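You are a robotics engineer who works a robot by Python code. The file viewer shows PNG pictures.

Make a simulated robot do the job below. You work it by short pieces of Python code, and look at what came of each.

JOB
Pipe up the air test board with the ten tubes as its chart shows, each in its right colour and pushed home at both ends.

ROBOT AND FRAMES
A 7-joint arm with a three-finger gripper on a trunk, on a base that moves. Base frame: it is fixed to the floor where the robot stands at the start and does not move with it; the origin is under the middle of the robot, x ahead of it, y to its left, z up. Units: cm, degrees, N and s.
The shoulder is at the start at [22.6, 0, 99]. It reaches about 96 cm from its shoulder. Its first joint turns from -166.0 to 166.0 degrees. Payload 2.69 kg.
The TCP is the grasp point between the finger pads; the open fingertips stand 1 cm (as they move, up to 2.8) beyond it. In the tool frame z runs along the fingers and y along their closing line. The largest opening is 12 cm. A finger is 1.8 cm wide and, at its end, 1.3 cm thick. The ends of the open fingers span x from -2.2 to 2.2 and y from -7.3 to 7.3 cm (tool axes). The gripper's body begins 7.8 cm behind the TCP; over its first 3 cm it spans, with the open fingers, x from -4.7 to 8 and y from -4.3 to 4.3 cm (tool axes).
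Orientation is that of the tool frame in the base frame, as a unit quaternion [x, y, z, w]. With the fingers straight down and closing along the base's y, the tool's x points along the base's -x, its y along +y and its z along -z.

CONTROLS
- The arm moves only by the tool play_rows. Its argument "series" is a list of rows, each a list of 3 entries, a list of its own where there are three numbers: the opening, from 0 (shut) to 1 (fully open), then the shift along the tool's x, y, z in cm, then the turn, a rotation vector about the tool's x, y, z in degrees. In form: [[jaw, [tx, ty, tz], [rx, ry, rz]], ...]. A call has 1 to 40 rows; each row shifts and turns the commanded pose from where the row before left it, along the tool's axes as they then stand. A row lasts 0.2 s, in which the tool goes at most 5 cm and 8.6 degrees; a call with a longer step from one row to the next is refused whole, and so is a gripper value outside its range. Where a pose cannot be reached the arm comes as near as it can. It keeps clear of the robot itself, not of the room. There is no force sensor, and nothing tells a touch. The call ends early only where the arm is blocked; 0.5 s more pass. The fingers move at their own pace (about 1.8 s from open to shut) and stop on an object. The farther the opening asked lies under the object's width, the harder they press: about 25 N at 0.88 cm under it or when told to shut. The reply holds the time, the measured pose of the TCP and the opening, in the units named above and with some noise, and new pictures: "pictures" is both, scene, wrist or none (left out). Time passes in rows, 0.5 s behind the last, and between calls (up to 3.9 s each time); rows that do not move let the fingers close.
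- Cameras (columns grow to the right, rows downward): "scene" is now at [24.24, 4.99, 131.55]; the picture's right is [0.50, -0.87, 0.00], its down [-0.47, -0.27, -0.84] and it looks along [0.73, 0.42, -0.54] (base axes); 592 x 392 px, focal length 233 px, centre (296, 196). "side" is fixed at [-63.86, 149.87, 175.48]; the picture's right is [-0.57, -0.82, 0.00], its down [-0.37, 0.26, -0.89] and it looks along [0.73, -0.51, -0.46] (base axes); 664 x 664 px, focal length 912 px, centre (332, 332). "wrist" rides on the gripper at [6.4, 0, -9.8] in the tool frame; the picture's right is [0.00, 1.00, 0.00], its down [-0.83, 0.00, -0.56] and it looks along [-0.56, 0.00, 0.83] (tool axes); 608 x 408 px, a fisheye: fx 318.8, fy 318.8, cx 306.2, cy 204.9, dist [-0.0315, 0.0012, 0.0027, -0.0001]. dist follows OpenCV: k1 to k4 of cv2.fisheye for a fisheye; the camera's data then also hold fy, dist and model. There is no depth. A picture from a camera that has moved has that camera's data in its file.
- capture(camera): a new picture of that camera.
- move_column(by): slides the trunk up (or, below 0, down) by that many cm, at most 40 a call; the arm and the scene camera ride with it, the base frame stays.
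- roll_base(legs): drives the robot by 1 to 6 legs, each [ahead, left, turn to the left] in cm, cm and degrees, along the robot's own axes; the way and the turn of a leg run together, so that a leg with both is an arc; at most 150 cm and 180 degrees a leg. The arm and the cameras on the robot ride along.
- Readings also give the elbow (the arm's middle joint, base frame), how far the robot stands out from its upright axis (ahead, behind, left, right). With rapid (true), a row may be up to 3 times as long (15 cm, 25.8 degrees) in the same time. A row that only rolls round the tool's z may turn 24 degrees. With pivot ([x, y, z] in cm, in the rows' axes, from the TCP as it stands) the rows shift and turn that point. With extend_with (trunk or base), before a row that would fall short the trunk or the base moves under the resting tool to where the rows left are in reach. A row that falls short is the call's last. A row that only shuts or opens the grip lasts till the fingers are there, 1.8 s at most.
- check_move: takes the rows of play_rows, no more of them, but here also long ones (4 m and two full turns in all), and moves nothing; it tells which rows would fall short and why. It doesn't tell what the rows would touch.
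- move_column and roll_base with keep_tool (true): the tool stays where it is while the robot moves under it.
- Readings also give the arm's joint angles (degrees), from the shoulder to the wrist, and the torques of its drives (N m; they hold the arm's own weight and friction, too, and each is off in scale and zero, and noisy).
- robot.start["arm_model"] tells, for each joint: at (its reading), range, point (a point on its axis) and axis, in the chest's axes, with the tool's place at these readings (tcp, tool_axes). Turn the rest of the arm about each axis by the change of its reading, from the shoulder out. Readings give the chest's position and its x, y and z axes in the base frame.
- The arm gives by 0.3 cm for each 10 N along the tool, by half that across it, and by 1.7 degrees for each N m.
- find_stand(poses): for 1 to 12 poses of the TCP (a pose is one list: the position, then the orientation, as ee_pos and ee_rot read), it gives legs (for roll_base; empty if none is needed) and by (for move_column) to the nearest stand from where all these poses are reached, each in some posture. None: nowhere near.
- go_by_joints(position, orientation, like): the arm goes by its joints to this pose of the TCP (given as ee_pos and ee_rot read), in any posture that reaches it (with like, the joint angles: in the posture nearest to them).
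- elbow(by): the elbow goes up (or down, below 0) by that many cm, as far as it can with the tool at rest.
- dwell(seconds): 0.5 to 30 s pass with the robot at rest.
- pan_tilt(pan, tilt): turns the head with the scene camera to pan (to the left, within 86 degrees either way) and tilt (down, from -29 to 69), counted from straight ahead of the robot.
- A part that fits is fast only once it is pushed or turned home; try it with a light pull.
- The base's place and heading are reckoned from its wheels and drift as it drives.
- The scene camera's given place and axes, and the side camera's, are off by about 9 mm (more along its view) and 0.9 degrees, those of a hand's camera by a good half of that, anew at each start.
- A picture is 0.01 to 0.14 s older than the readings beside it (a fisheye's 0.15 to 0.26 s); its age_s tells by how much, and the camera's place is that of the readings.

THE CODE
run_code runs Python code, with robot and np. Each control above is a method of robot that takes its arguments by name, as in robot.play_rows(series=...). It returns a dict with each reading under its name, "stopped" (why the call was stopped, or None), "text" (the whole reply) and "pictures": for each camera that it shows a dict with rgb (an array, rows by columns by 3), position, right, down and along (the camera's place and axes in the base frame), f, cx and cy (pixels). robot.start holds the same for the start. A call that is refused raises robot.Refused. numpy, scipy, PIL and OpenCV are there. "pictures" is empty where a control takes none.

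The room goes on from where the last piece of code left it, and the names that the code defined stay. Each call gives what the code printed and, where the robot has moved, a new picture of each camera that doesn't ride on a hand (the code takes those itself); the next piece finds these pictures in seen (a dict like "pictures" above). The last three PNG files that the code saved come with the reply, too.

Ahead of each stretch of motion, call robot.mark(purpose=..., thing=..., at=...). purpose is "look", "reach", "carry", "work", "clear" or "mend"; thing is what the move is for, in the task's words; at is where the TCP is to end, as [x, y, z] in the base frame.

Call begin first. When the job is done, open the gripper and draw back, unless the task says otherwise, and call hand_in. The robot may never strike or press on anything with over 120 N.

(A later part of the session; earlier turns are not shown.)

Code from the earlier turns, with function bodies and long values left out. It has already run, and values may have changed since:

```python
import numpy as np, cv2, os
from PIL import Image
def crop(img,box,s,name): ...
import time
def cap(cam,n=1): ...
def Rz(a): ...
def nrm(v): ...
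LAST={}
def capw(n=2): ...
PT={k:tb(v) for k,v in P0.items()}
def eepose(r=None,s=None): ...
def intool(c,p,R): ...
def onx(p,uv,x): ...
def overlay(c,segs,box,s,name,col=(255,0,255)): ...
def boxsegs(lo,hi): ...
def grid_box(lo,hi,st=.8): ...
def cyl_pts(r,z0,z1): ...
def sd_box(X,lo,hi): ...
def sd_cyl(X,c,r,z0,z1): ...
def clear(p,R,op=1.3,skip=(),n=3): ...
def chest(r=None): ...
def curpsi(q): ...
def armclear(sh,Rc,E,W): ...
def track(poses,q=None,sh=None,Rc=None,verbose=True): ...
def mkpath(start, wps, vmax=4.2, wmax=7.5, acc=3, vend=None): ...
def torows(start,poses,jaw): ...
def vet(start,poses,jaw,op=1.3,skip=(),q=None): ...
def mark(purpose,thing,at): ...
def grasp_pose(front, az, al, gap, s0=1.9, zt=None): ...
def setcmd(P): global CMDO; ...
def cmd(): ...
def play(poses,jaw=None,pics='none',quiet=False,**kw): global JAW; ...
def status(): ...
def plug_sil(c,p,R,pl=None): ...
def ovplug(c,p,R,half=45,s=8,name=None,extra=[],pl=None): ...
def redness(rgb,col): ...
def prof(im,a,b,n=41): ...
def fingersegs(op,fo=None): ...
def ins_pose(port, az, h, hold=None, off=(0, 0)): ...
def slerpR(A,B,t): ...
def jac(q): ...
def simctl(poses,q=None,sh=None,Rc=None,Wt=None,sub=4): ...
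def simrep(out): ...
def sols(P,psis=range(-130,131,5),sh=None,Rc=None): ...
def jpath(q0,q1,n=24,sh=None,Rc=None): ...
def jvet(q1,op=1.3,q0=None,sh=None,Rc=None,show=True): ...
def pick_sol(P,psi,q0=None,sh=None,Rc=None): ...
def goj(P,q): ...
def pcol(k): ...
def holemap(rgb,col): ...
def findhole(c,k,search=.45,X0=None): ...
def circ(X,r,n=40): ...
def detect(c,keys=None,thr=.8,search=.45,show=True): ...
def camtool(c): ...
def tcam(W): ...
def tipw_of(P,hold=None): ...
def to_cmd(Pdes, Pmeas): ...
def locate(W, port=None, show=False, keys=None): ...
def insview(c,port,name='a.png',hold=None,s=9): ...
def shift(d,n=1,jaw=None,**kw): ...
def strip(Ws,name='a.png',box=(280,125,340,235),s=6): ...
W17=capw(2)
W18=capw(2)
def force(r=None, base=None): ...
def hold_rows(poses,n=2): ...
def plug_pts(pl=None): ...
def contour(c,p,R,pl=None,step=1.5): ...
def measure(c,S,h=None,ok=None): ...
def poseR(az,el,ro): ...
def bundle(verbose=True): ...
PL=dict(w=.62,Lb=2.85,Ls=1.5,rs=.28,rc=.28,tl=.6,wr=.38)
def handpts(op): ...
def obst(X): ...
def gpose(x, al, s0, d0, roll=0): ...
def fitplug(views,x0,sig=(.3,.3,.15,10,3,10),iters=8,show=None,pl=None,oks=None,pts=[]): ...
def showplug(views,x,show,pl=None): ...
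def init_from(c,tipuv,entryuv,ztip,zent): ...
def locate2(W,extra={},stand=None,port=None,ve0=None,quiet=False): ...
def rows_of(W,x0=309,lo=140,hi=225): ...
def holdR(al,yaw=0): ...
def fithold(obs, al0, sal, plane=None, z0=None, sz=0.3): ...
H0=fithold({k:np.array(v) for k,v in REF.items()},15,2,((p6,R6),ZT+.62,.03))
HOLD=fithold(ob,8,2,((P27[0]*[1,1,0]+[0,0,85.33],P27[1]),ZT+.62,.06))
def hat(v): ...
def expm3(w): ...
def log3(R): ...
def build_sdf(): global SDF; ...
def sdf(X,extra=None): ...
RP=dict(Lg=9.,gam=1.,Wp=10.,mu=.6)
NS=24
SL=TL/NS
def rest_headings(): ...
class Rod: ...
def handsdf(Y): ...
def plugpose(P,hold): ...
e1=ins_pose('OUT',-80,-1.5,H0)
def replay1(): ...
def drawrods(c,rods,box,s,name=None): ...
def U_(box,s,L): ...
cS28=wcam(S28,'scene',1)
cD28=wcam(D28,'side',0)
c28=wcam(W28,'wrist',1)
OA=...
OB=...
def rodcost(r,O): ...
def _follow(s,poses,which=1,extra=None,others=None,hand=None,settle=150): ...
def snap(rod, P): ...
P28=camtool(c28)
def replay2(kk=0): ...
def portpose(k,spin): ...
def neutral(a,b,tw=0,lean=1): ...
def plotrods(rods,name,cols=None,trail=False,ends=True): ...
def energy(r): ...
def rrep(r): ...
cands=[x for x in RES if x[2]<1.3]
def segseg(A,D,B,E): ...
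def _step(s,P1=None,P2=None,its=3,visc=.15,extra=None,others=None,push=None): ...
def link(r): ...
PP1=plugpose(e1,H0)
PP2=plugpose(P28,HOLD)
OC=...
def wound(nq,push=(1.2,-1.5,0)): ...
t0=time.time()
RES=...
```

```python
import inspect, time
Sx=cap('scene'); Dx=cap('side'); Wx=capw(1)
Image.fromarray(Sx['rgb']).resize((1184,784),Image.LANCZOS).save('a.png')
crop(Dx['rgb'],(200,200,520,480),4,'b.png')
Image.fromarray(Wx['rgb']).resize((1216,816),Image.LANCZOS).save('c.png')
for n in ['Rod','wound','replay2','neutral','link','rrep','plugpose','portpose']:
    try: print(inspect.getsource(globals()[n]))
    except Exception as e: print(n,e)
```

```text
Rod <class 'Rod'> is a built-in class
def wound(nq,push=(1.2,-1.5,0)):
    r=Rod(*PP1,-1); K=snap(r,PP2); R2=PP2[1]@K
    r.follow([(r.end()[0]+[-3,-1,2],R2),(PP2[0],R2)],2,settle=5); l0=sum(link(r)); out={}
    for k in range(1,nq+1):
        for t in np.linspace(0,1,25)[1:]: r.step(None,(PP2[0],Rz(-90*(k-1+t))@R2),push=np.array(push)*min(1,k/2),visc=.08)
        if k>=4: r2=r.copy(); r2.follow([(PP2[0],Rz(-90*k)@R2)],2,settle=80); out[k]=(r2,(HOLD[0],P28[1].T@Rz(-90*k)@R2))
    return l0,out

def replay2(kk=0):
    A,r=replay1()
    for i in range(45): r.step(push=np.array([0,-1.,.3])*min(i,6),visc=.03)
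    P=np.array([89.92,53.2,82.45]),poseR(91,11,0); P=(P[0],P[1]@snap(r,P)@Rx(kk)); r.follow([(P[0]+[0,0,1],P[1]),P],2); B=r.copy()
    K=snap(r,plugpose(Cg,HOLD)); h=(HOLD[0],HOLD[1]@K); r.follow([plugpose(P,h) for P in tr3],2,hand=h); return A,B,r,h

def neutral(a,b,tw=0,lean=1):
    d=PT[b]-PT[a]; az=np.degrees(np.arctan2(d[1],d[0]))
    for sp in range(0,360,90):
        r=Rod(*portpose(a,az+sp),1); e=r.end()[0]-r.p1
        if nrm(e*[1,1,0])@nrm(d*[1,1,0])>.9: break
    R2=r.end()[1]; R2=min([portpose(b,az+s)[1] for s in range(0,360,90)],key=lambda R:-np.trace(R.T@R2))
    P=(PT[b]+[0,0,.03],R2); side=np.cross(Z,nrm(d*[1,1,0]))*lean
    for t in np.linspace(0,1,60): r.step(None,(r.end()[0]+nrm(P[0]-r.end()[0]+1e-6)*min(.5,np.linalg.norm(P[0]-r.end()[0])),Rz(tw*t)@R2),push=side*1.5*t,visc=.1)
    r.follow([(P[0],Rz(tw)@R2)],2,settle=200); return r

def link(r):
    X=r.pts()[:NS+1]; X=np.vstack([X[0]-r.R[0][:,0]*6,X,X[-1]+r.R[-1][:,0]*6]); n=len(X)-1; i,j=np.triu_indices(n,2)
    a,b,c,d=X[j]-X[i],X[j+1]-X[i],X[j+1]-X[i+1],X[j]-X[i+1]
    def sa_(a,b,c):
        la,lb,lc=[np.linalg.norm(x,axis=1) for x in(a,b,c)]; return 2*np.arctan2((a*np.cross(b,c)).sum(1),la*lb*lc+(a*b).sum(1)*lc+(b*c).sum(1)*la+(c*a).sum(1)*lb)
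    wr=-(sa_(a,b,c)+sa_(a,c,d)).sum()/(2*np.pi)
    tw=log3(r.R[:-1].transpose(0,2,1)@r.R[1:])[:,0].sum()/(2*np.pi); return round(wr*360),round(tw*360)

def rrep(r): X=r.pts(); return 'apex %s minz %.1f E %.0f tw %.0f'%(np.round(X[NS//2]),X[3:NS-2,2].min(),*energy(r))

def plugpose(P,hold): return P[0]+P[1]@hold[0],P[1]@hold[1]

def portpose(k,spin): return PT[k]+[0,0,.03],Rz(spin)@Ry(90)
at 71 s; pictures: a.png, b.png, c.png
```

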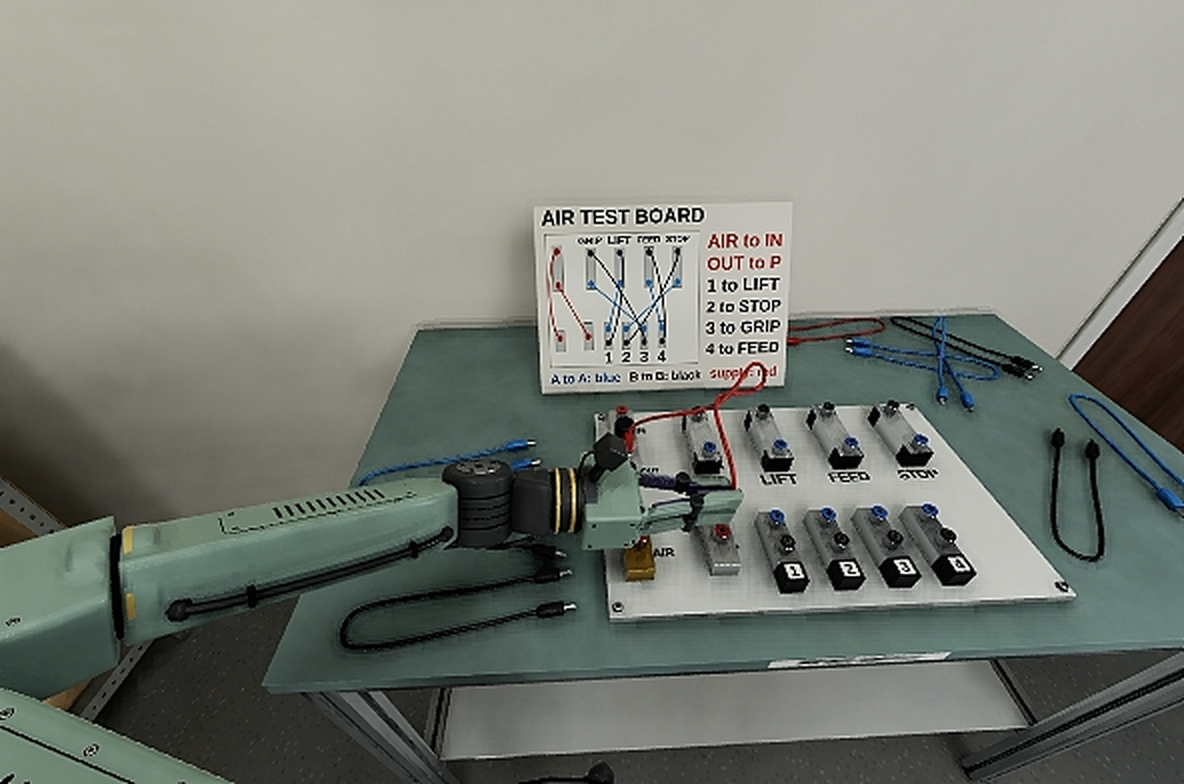

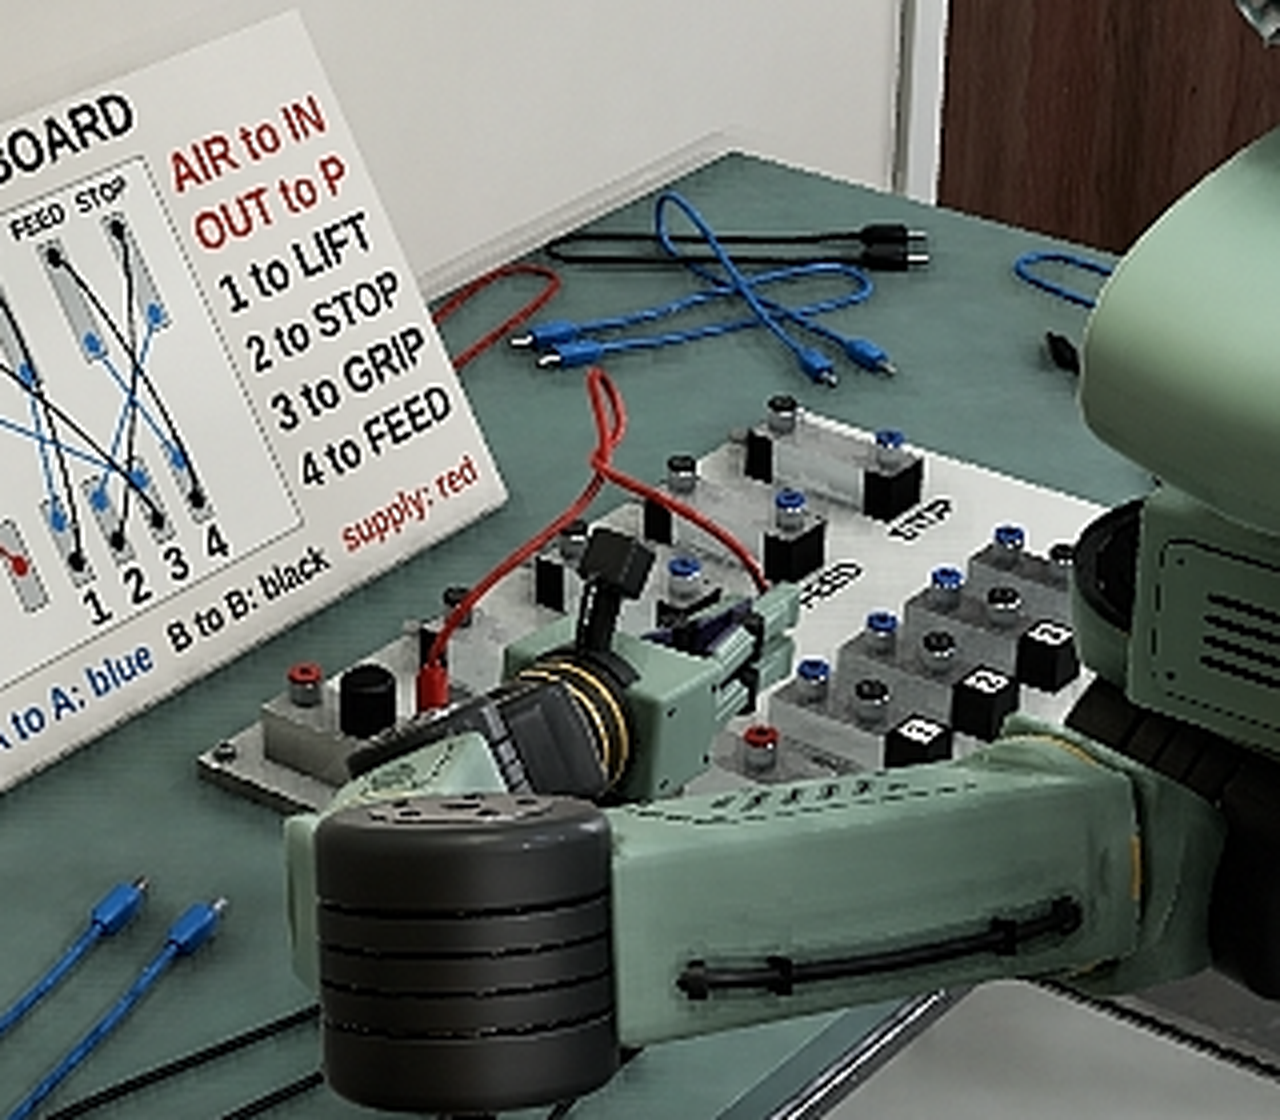

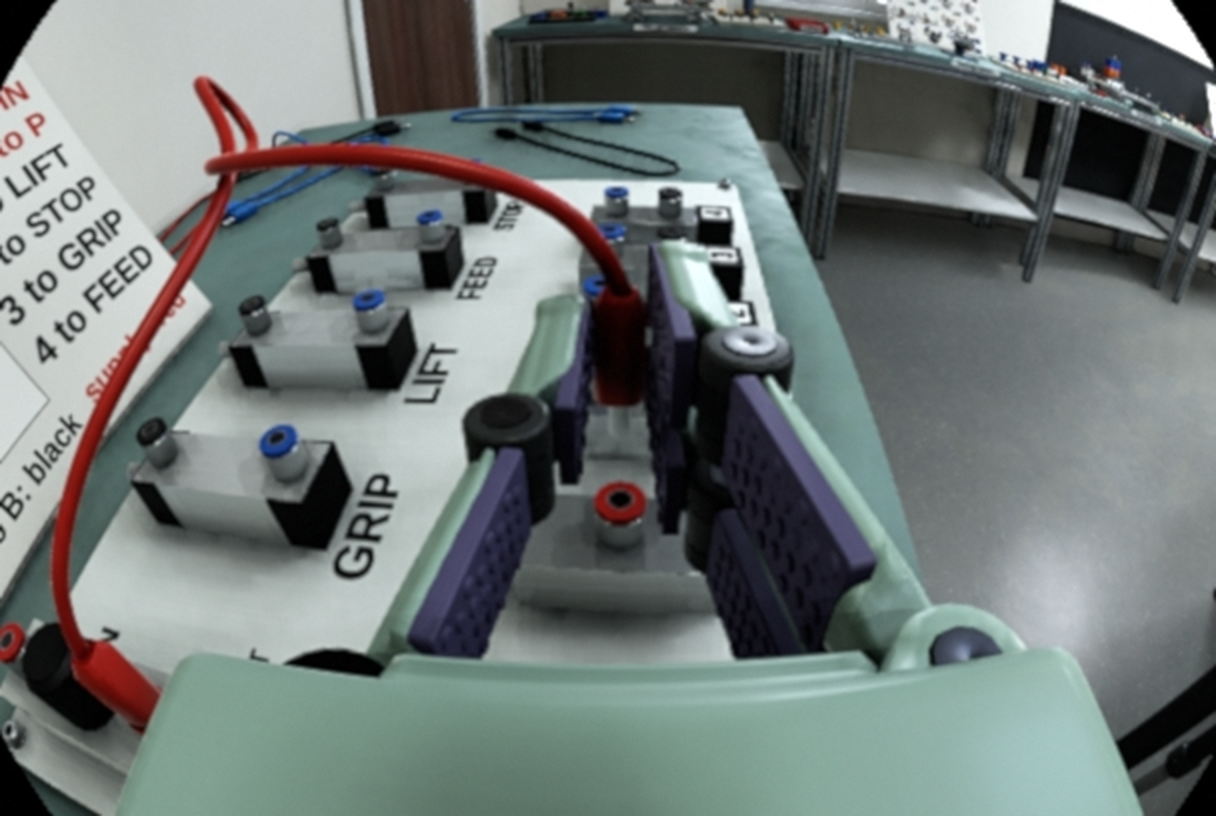

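```python
RP.update(Lg=12.,gam=1.0)
t0=time.time(); A,B,r,h=replay2(0); print(time.time()-t0, rodcost(r,OC), link(r), rrep(r))
RNOW=r.copy(); HNOW=h
Pe=r.end()
r2=r.copy(); r2.follow([(PT['P']+[0,0,.03],Pe[1])],2,settle=300); print(link(r2),rrep(r2))
outs=[r,r2]
r3=r2.copy()
for k in (90,180,270,360,450):
    r3.follow([(PT['P']+[0,0,.03],Rz(k)@Pe[1])],2,settle=200); print(k,link(r3),rrep(r3)); outs.append(r3.copy())
plotrods(outs,'a.png')
drawrods(cD28,outs[:2],np.array([260,240,460,420]),5,'b.png')
```

```text
2.6364667415618896 1.140294145177145 (445, 234) apex [ 83.  32. 100.] minz 95.1 E 927 tw 232
(449, 236) apex [ 80.  31. 101.] minz 94.9 E 894 tw 233
90 (-87, -26) apex [ 82.  33. 104.] minz 94.9 E 296 tw -30
180 (-706, -214) apex [81. 33. 86.] minz 85.9 E 1719 tw -213
270 (-1247, -473) apex [78. 34. 83.] minz 83.1 E 4528 tw -470
360 (-1335, -474) apex [78. 34. 83.] minz 83.1 E 4870 tw -471
450 (-876, -303) apex [67. 43. 83.] minz 83.1 E 2590 tw -301
at 71 s; pictures: a.png, b.png
```

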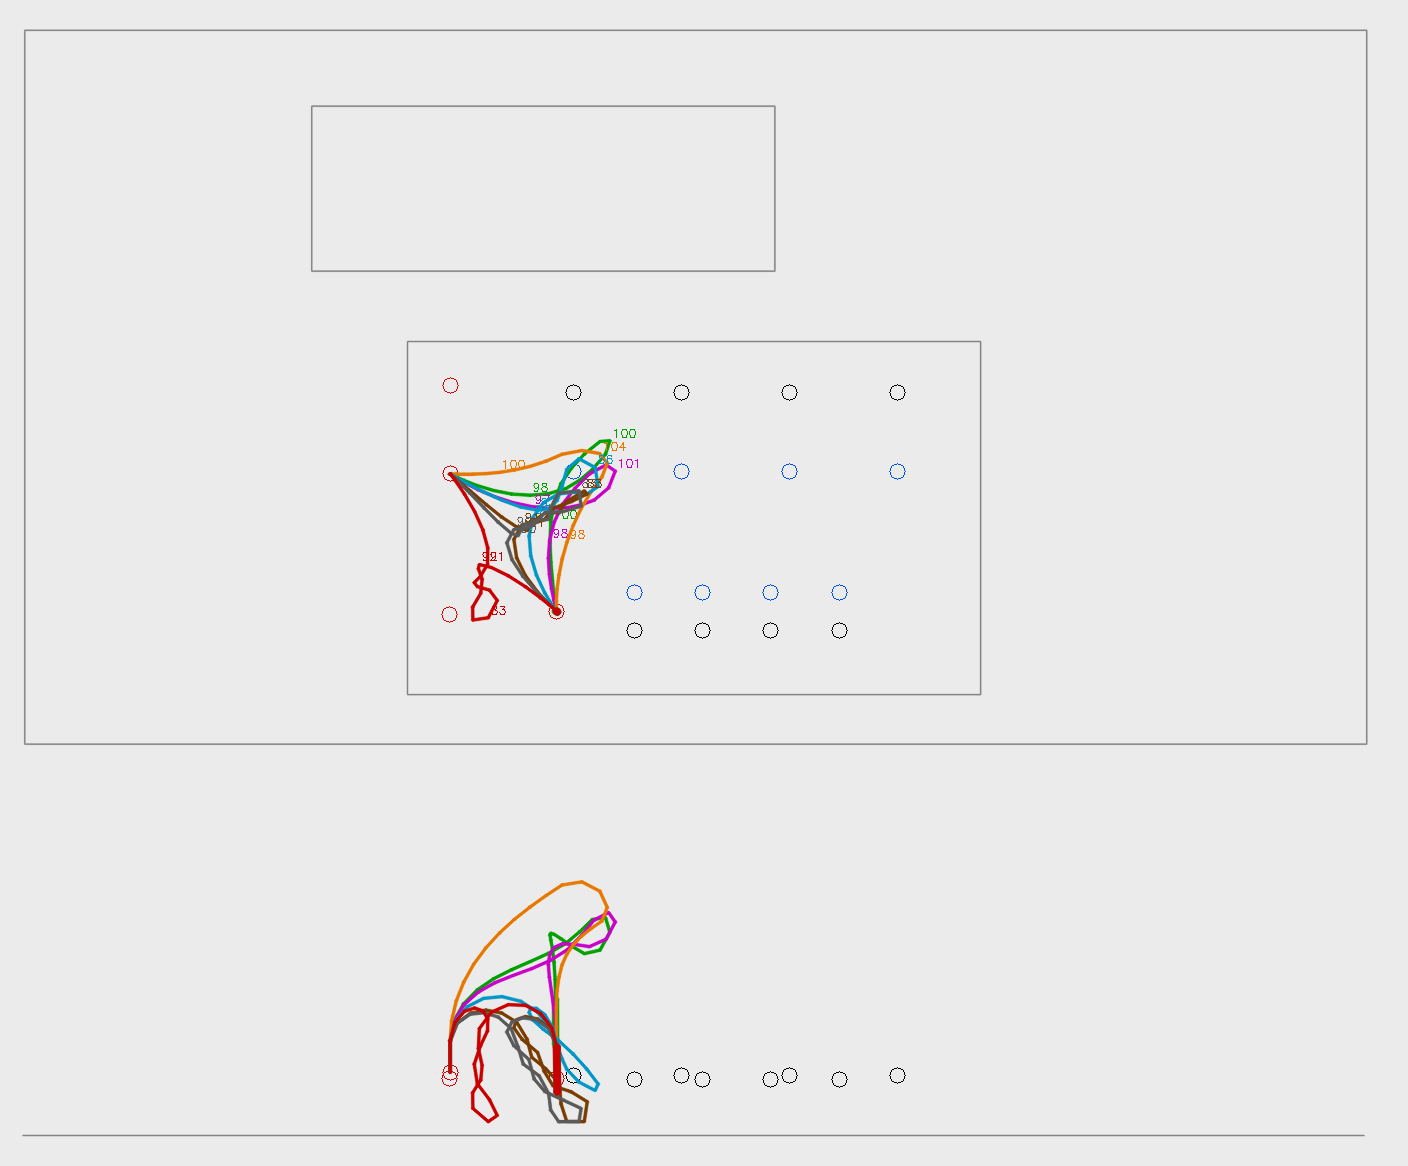

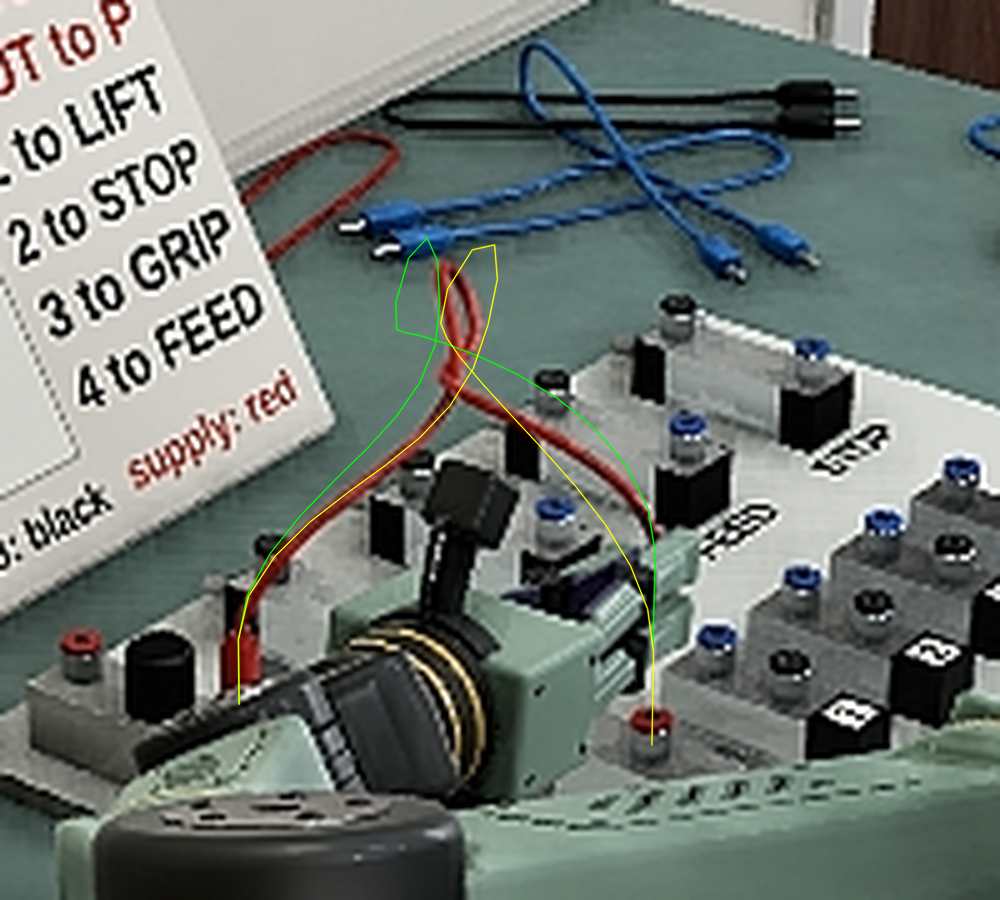

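```python
def _end(s):
    X=s.pts(); return X[NS]+s.R[-1][:,0]*PL['Lb'],s.R[-1].copy()
Rod.end=_end
print(Rod.PP)
for kk in (0,90,-90):
    A,B,r,h=replay2(kk); print(kk, rodcost(r,OC), link(B), link(r), rrep(r))
A,B,r,h=replay2(0)
RNOW=r.copy(); HNOW=h; Pe=r.end()
r2=r.copy(); r2.follow([(PT['P']+[0,0,.03],Pe[1])],2,settle=300); print(link(r2),rrep(r2))
outs=[r,r2]; r3=r2.copy()
for k in (90,180,270,360,450):
    r3.follow([(PT['P']+[0,0,.03],Rz(k)@Pe[1])],2,settle=200); print(k,link(r3),rrep(r3)); outs.append(r3.copy())
plotrods(outs,'a.png')
Image.open('a.png').crop((350,330,1000,1166)).save('a.png')
```

```text
[[ 0.55 -0.36 -0.36]
 [ 0.55 -0.36  0.36]
 [ 0.55  0.36 -0.36]
 [ 0.55  0.36  0.36]
 [ 2.6  -0.36 -0.36]
 [ 2.6  -0.36  0.36]
 [ 2.6   0.36 -0.36]
 [ 2.6   0.36  0.36]
 [ 4.1   0.    0.  ]
 [ 1.7   0.    0.  ]]
0 0.4708061528577425 (189, 96) (447, 236) apex [ 81.  31. 100.] minz 94.9 E 1036 tw 234
90 1.979316010207716 (219, 157) (585, 190) apex [ 79.  39. 108.] minz 95.0 E 1186 tw 189
-90 0.9434796645957552 (163, 33) (413, 178) apex [82. 31. 98.] minz 95.2 E 751 tw 173
(452, 234) apex [ 78.  30. 100.] minz 94.5 E 999 tw 232
90 (411, 186) apex [79. 29. 95.] minz 93.8 E 850 tw 182
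180 (385, 124) apex [79. 31. 91.] minz 90.6 E 823 tw 118
270 (364, 55) apex [78. 34. 87.] minz 87.4 E 913 tw 49
360 (323, 2) apex [67. 51. 95.] minz 94.5 E 603 tw 8
450 (200, 32) apex [ 67.  52. 101.] minz 94.7 E 374 tw 35
at 71 s; pictures: a.png
```

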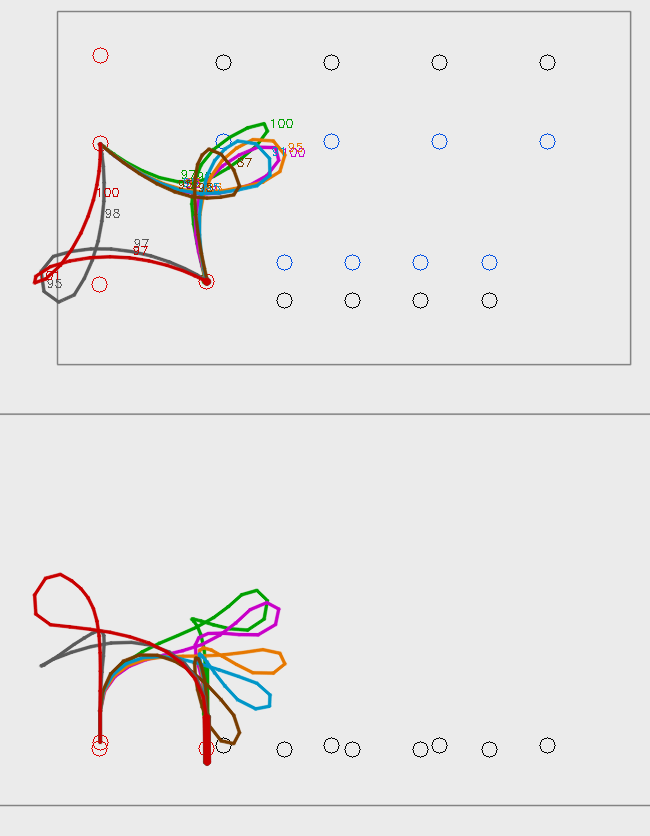

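```python
Wa=capw(2); ca,oa=locate2(Wa,port='P',extra={})
Pa=camtool(ca); print(tipw_of(Pa)[0]-PT['P'],tipw_of(Pa)[1])
G=ins_pose('P',-86,.35); Gc=to_cmd(G,Pa); print(Gc[0]-cmd()[0], clear(*G), clear(*ins_pose('P',-86,-1.5),n=5))
mark('carry','red tube, second end to P',ins_pose('P',-86,-1.5)[0])
path=hold_rows(mkpath(cmd(),[Gc],vmax=1.2,acc=2))
print(len(path)); play(path)
W29=capw(2); c29,o29=locate2(W29,port='P'); P29=insview(c29,'P','a.png'); TQ0=np.array(LAST['joint torques'])
```

```text
seen ['P', 'GA'] corr [ 0.02 -0.04  0.06  0.01  0.02 -0.07] res 0.12
[0.   0.05 2.86] [-0. -0. -1.]
[-0.02 -0.06 -2.51] [(1.24, 'panel', 'AIR'), (1.59, 'pair', 'P'), (2.0, 'panel', 'blk')] [(-0.19, 'pair', 'P'), (0.15, 'panel', 'blk'), (0.8, 'box', 'AIR'), (2.83, 'panel', 'board'), (3.7, 'panel', 'screws')]
7
t 72.7 tcp [67.2  39.33 91.44] err [0.07 0.08 0.14] rot err [ 0.02  0.25 -0.12] open 1.32 
   q [-77.8, 101.7, 112.4, 136.6, -18.4, 32.0, 125.3] psi 70 cz 103.42 tq [-0.27, 10.34, -9.33, 2.59, -0.7, 1.03, -0.2]
seen ['GA'] corr [ 0.08 -0.04  0.05  0.02  0.06  0.01] res 0.06
tip rel P [-0.04  0.01  0.48] axis [-0. -0. -1.]
at 73 s; pictures: scene, side, a.png
```

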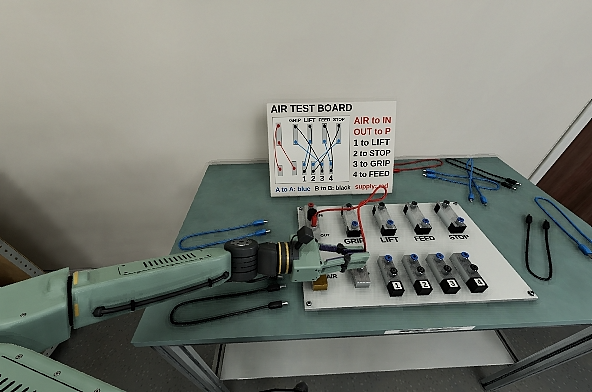

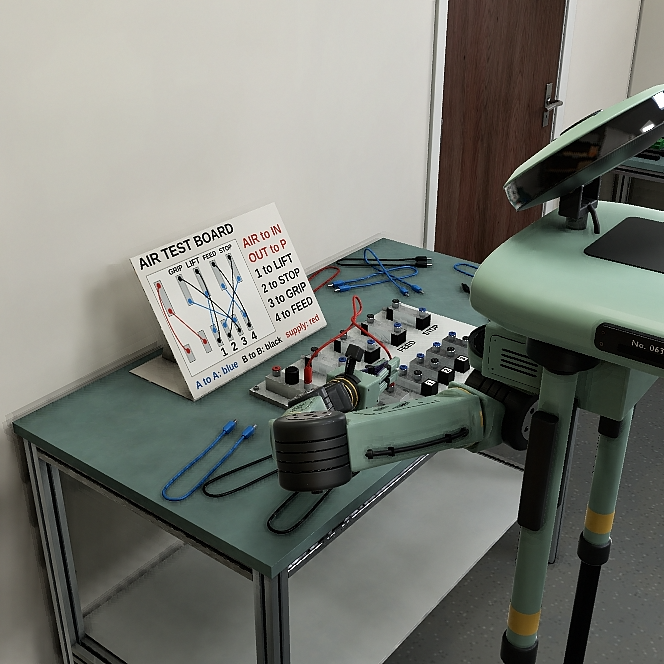

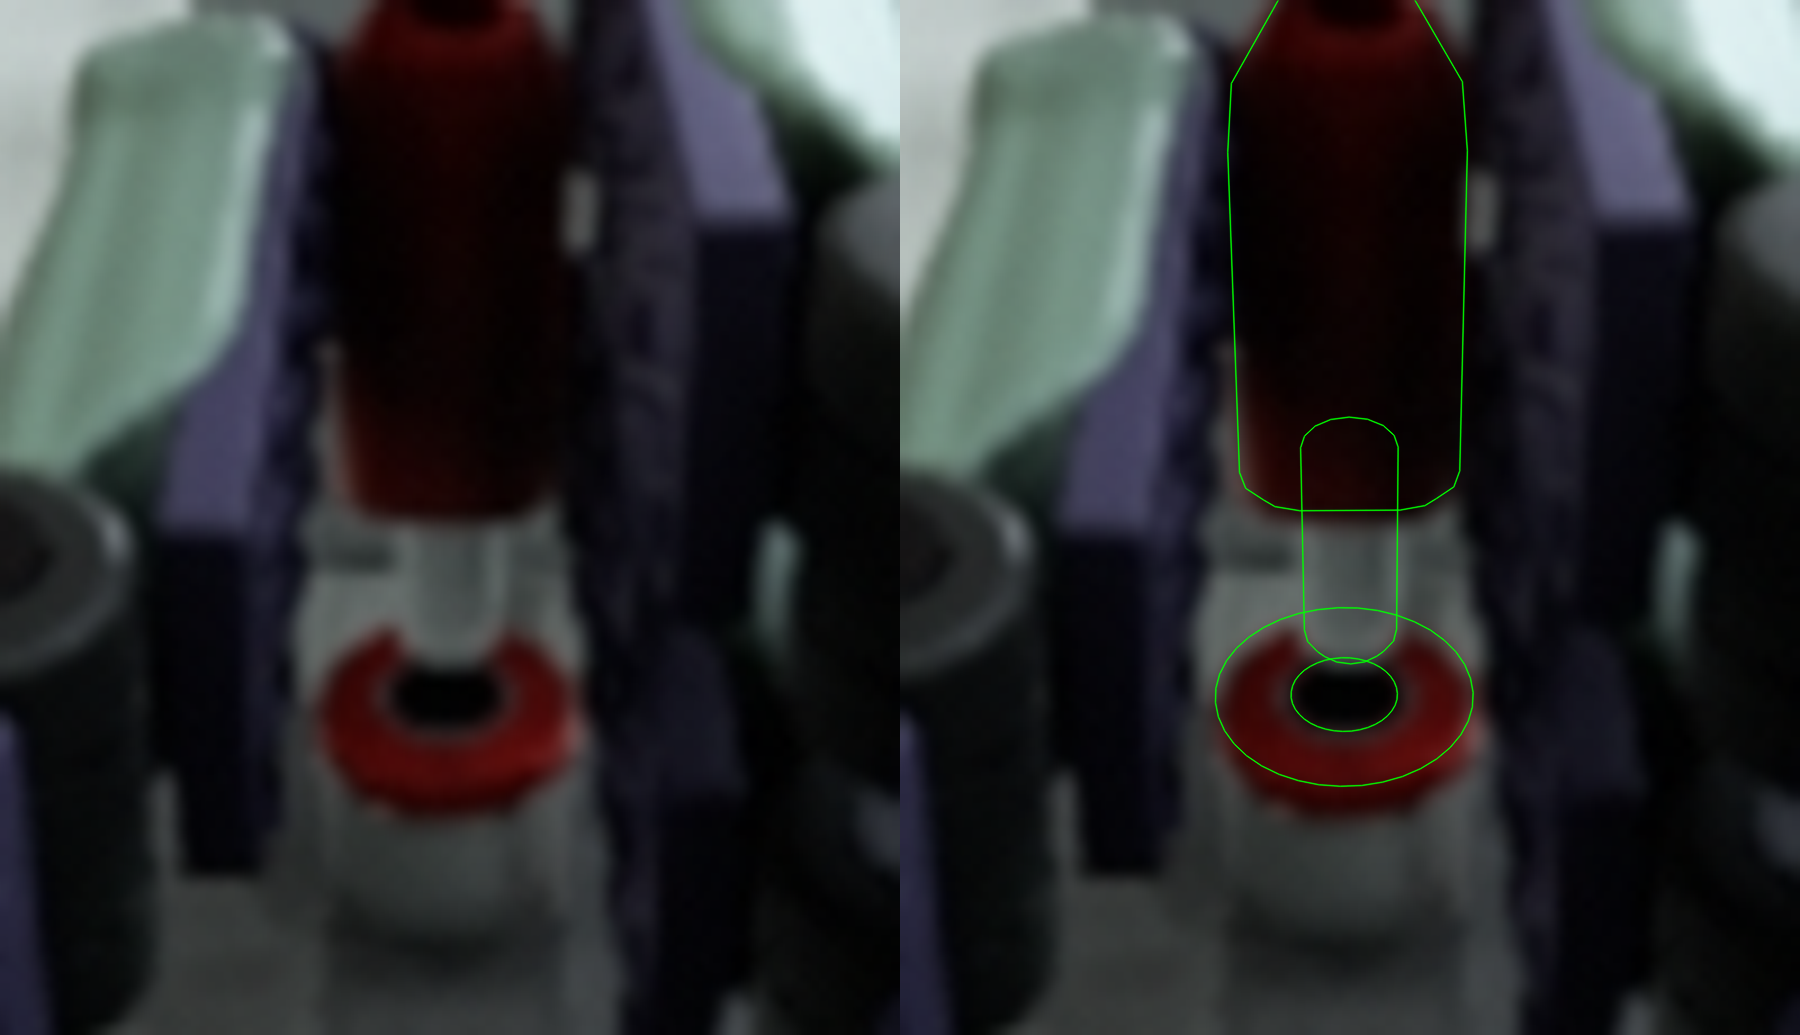

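```python
mark('work','red tube, second end into P',ins_pose('P',-86,-1.5)[0])
C0=cmd(); lat=-0.04*C0[1][:,1]
path=hold_rows([(C0[0]+lat+[0,0,-d],C0[1]) for d in (.3,.7,1.05)])
play(path); print('F',force(base=TQ0))
W30=capw(2); c30,o30=locate2(W30,port='P'); P30=insview(c30,'P','a.png',s=6)
```

```text
t 74.3 tcp [67.07 39.22 90.36] err [-0.11 -0.04  0.11] rot err [0.03 0.52 0.06] open 1.32 
   q [-77.5, 100.2, 113.8, 136.0, -17.3, 31.8, 126.2] psi 71 cz 103.43 tq [-0.28, 11.3, -7.91, 2.51, -0.12, 0.56, -0.32]
F [ 1.11 -0.69  4.14]
seen ['P', 'GA'] corr [ 0.04  0.01  0.05 -0.02  0.04 -0.1 ] res 0.18
tip rel P [-0.03 -0.01 -0.47] axis [ 0.   -0.01 -1.  ]
at 74 s; pictures: scene, side, a.png
```

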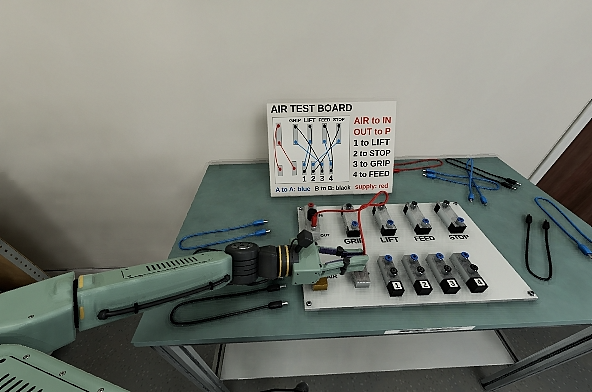

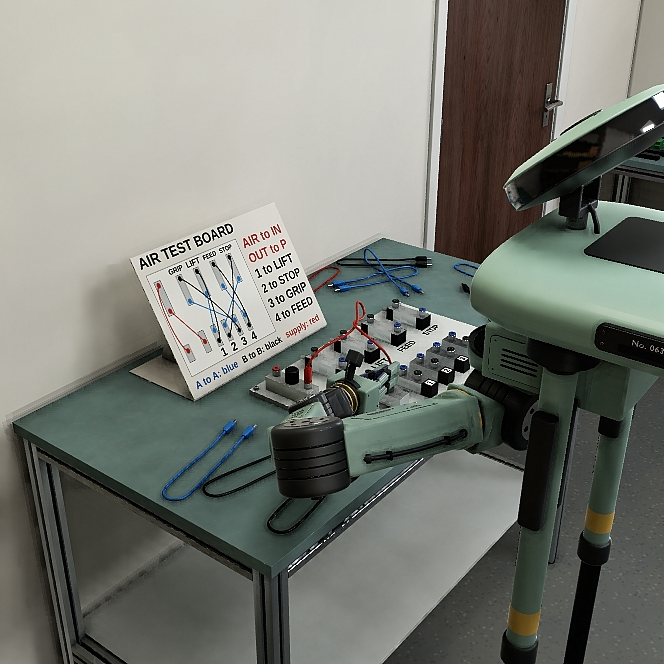

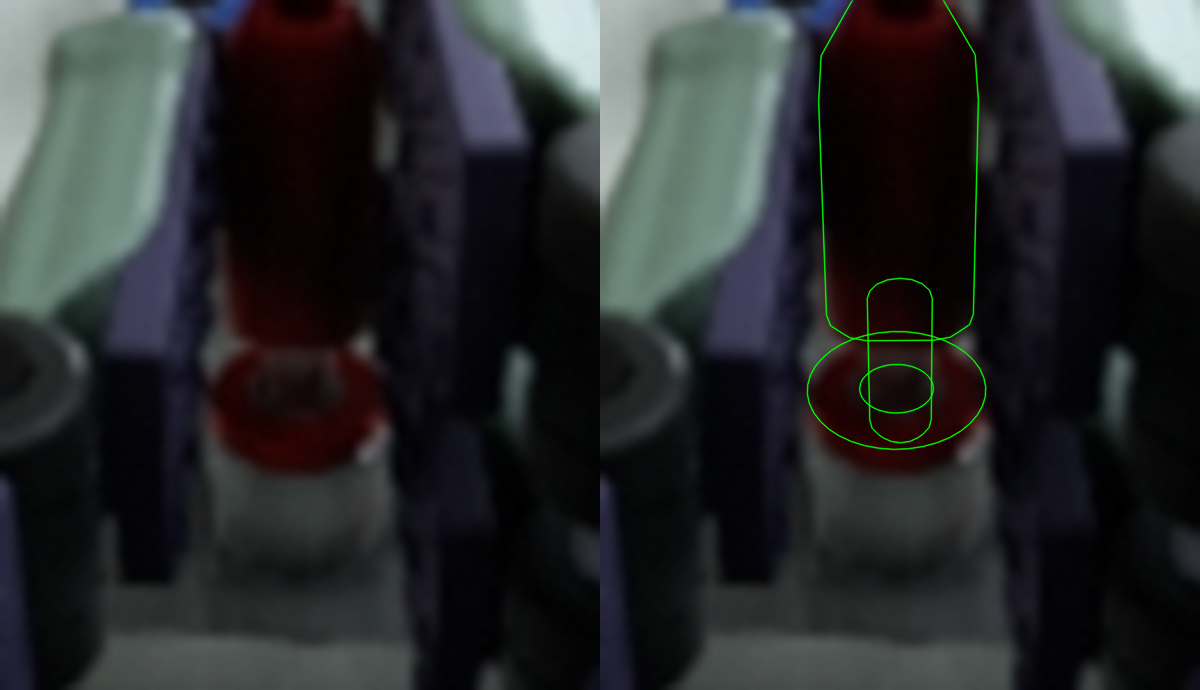

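```python
C0=cmd()
path=hold_rows([(C0[0]+[0,0,-d],C0[1]) for d in (.35,.75,1.1,1.35,1.5)])
play(path); print('F',force(base=TQ0))
W31=capw(2); c31,o31=locate2(W31,port='P'); P31=insview(c31,'P','a.png',s=6)
strip([W29,W30,W31,W17,W18],'b.png')
```

```text
t 75.8 tcp [67.15 39.32 89.62] err [-0.02  0.06  0.87] rot err [-0.15  1.71 -0.1 ] open 1.32 
   q [-77.2, 98.0, 115.4, 134.9, -16.3, 32.6, 127.0] psi 72 cz 103.45 tq [0.62, 12.63, 1.76, -0.01, 3.01, -2.44, -0.15]
F [ 4.65 -0.29 28.77]
seen ['1A', 'GA'] corr [-0.   -0.01  0.05 -0.01  0.    0.03] res 0.06
tip rel P [ 0.05 -0.11 -1.33] axis [ 0.   -0.03 -1.  ]
at 76 s; pictures: scene, side, a.png, b.png
```

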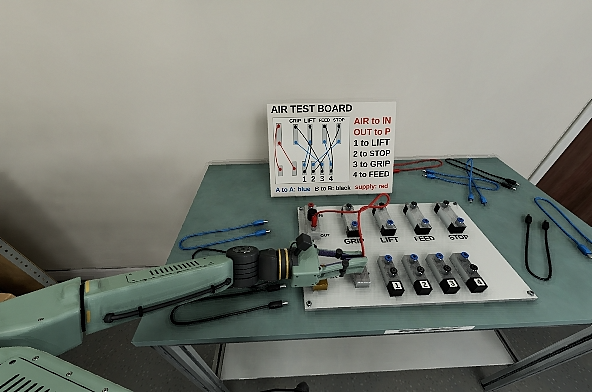

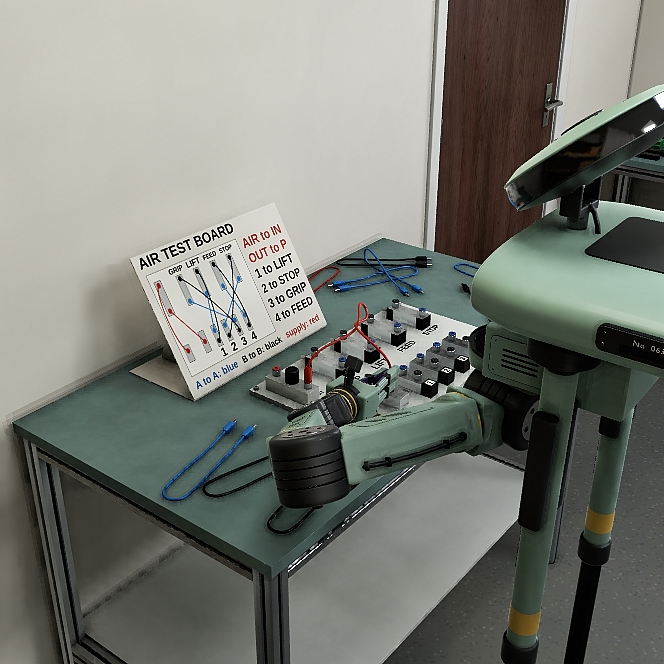

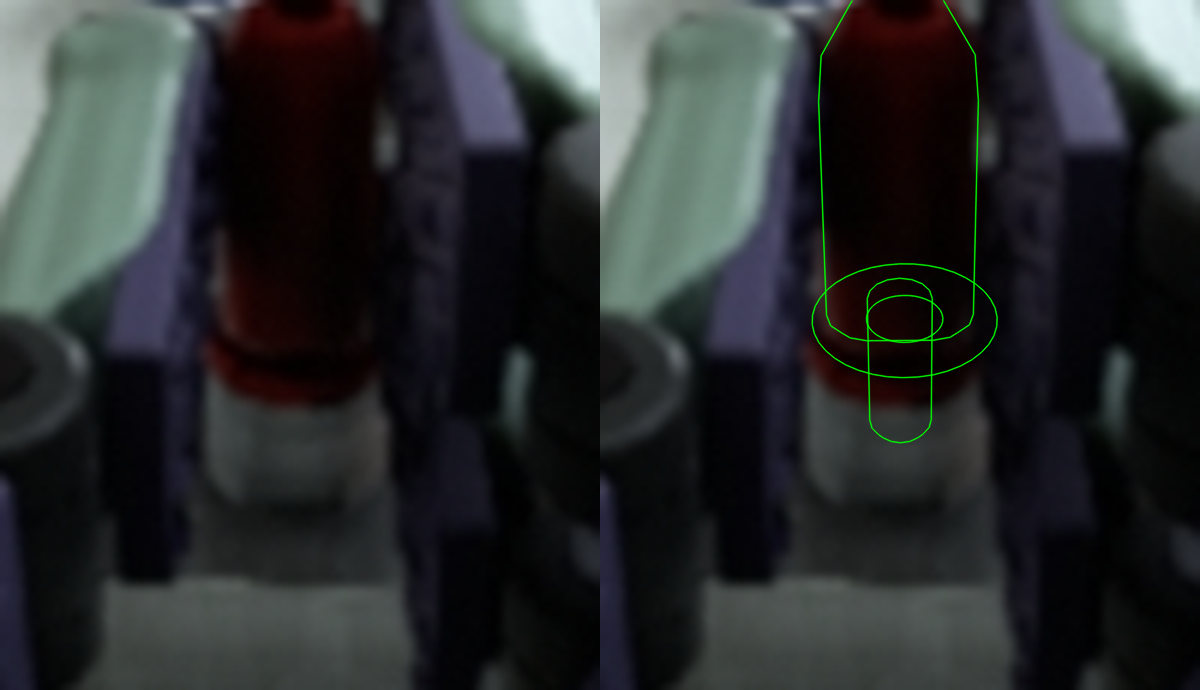

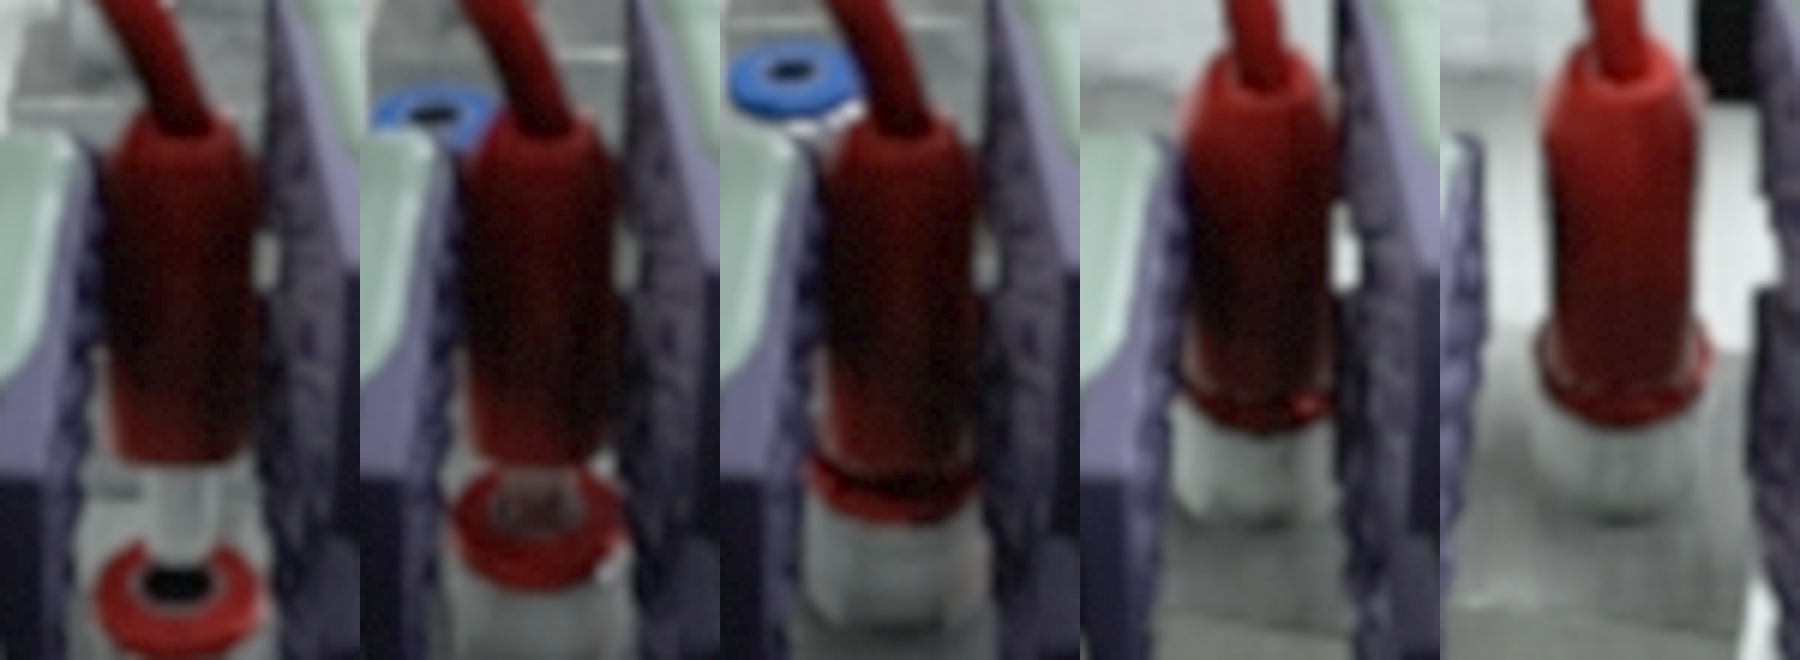

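```python
mark('work','red tube, second end: push home in P',ins_pose('P',-86,-1.5)[0])
C0=cmd(); fw=nrm(C0[1][:,2]*[1,1,0])
N0=C0[0]+[0,0,.82]               # no load here
N1=N0+[0,0,.5]+fw*.45
Hn=(HOLD[0]-C0[1].T@(N1-N0),HOLD[1]); print(Hn[0],clear(*ins_pose('P',-86,-1.5,Hn),n=3))
poses=[(C0[0]+[0,0,.45],C0[1]),(N0,C0[1]),(N0,C0[1]),((N0+N1)/2,C0[1]),(N1,C0[1]),(N1,C0[1]),(N1,C0[1])]
play(poses,[0,0,.155,.155,.155,.155,0]); HOLD=Hn
W32=capw(2); c32,o32=locate2(W32,port='P'); P32=insview(c32,'P','a.png',s=6); print('F',force(base=TQ0))
```

```text
[-2.49 -0.05  2.79] [(0.24, 'pair', 'P'), (0.57, 'panel', 'AIR'), (0.65, 'panel', 'blk')]
t 78.0 tcp [67.07 38.84 90.14] err [-0.14  0.03  0.07] rot err [-0.33  0.16  0.04] open 1.32 
   q [-76.6, 100.7, 113.9, 136.1, -18.3, 31.3, 126.8] psi 70 cz 103.08 tq [-0.69, 10.19, -8.65, 2.31, -0.64, 1.06, -0.1]
seen ['GA'] corr [-0.06  0.01 -0.04 -0.   -0.04 -0.01] res 0.04
tip rel P [ 0.    0.05 -1.42] axis [ 0. -0. -1.]
F [ 0.49 -1.59  0.39]
at 78 s; pictures: scene, side, a.png
```

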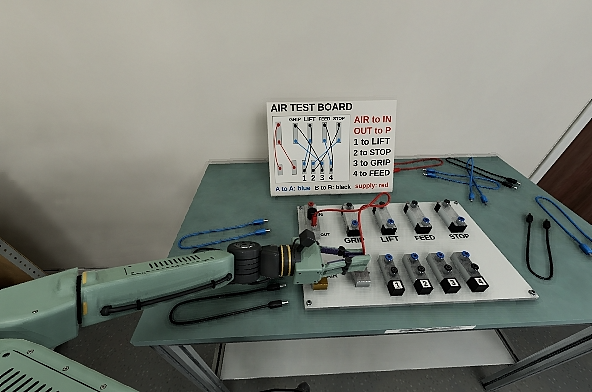

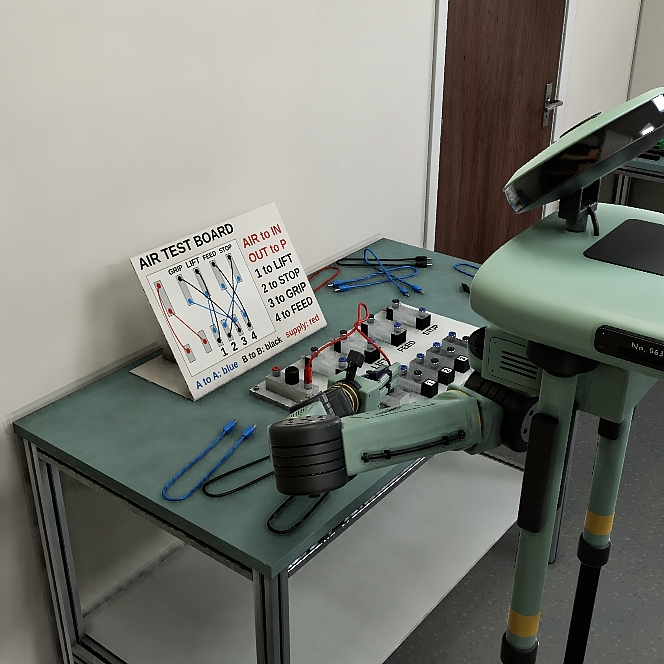

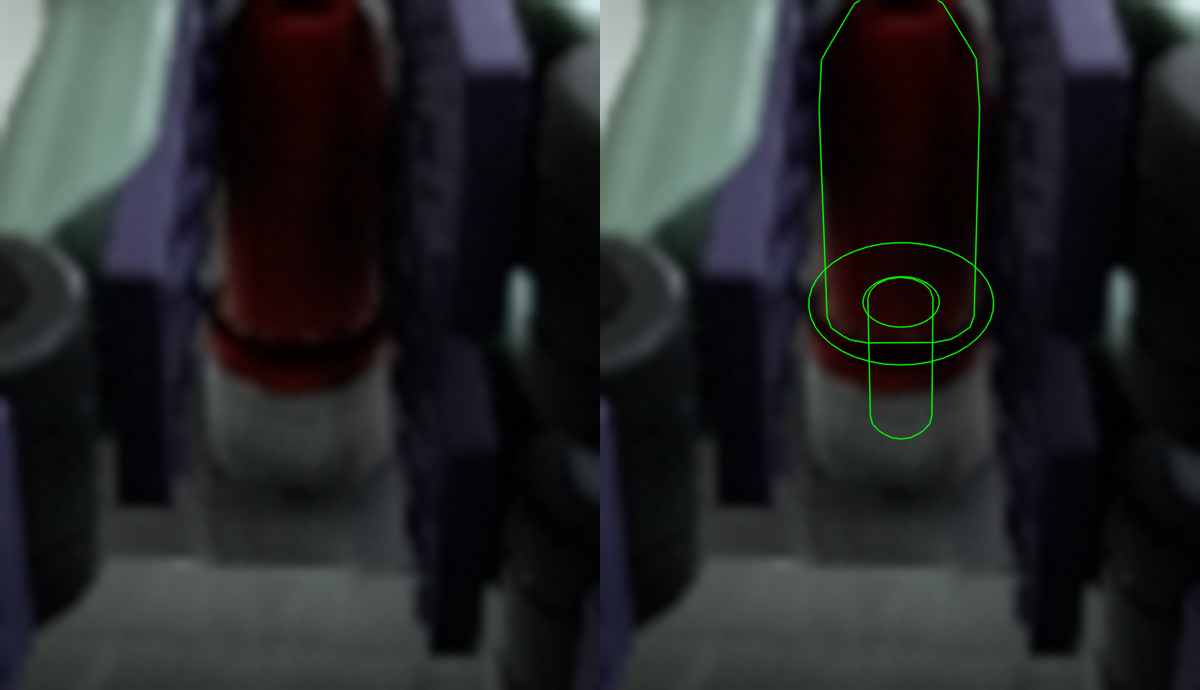

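```python
C0=cmd(); TQ1=np.array(LAST['joint torques'])
play(hold_rows([(C0[0]+[0,0,-d],C0[1]) for d in (.3,.6,.85)])); print('F',force(base=TQ1))
W33=capw(2); c33,o33=locate2(W33,port='P'); P33=insview(c33,'P','a.png',s=6)
strip([W31,W32,W33,W17],'a.png',box=(280,160,340,250),s=7)
```

```text
t 79.1 tcp [67.12 38.83 89.75] err [-0.09  0.03  0.53] rot err [-0.14  1.17  0.12] open 1.32 
   q [-76.5, 99.1, 114.7, 135.5, -17.8, 31.7, 127.5] psi 71 cz 103.06 tq [-0.09, 12.79, -1.26, 1.59, 1.72, -1.5, -0.22]
F [ 3.11  0.6  19.68]
seen ['1A', 'GA'] corr [-0.14  0.1   0.06 -0.06 -0.06 -0.02] res 0.11
tip rel P [ 0.02 -0.1  -1.71] axis [ 0.   -0.02 -1.  ]
at 79 s; pictures: scene, side, a.png
```

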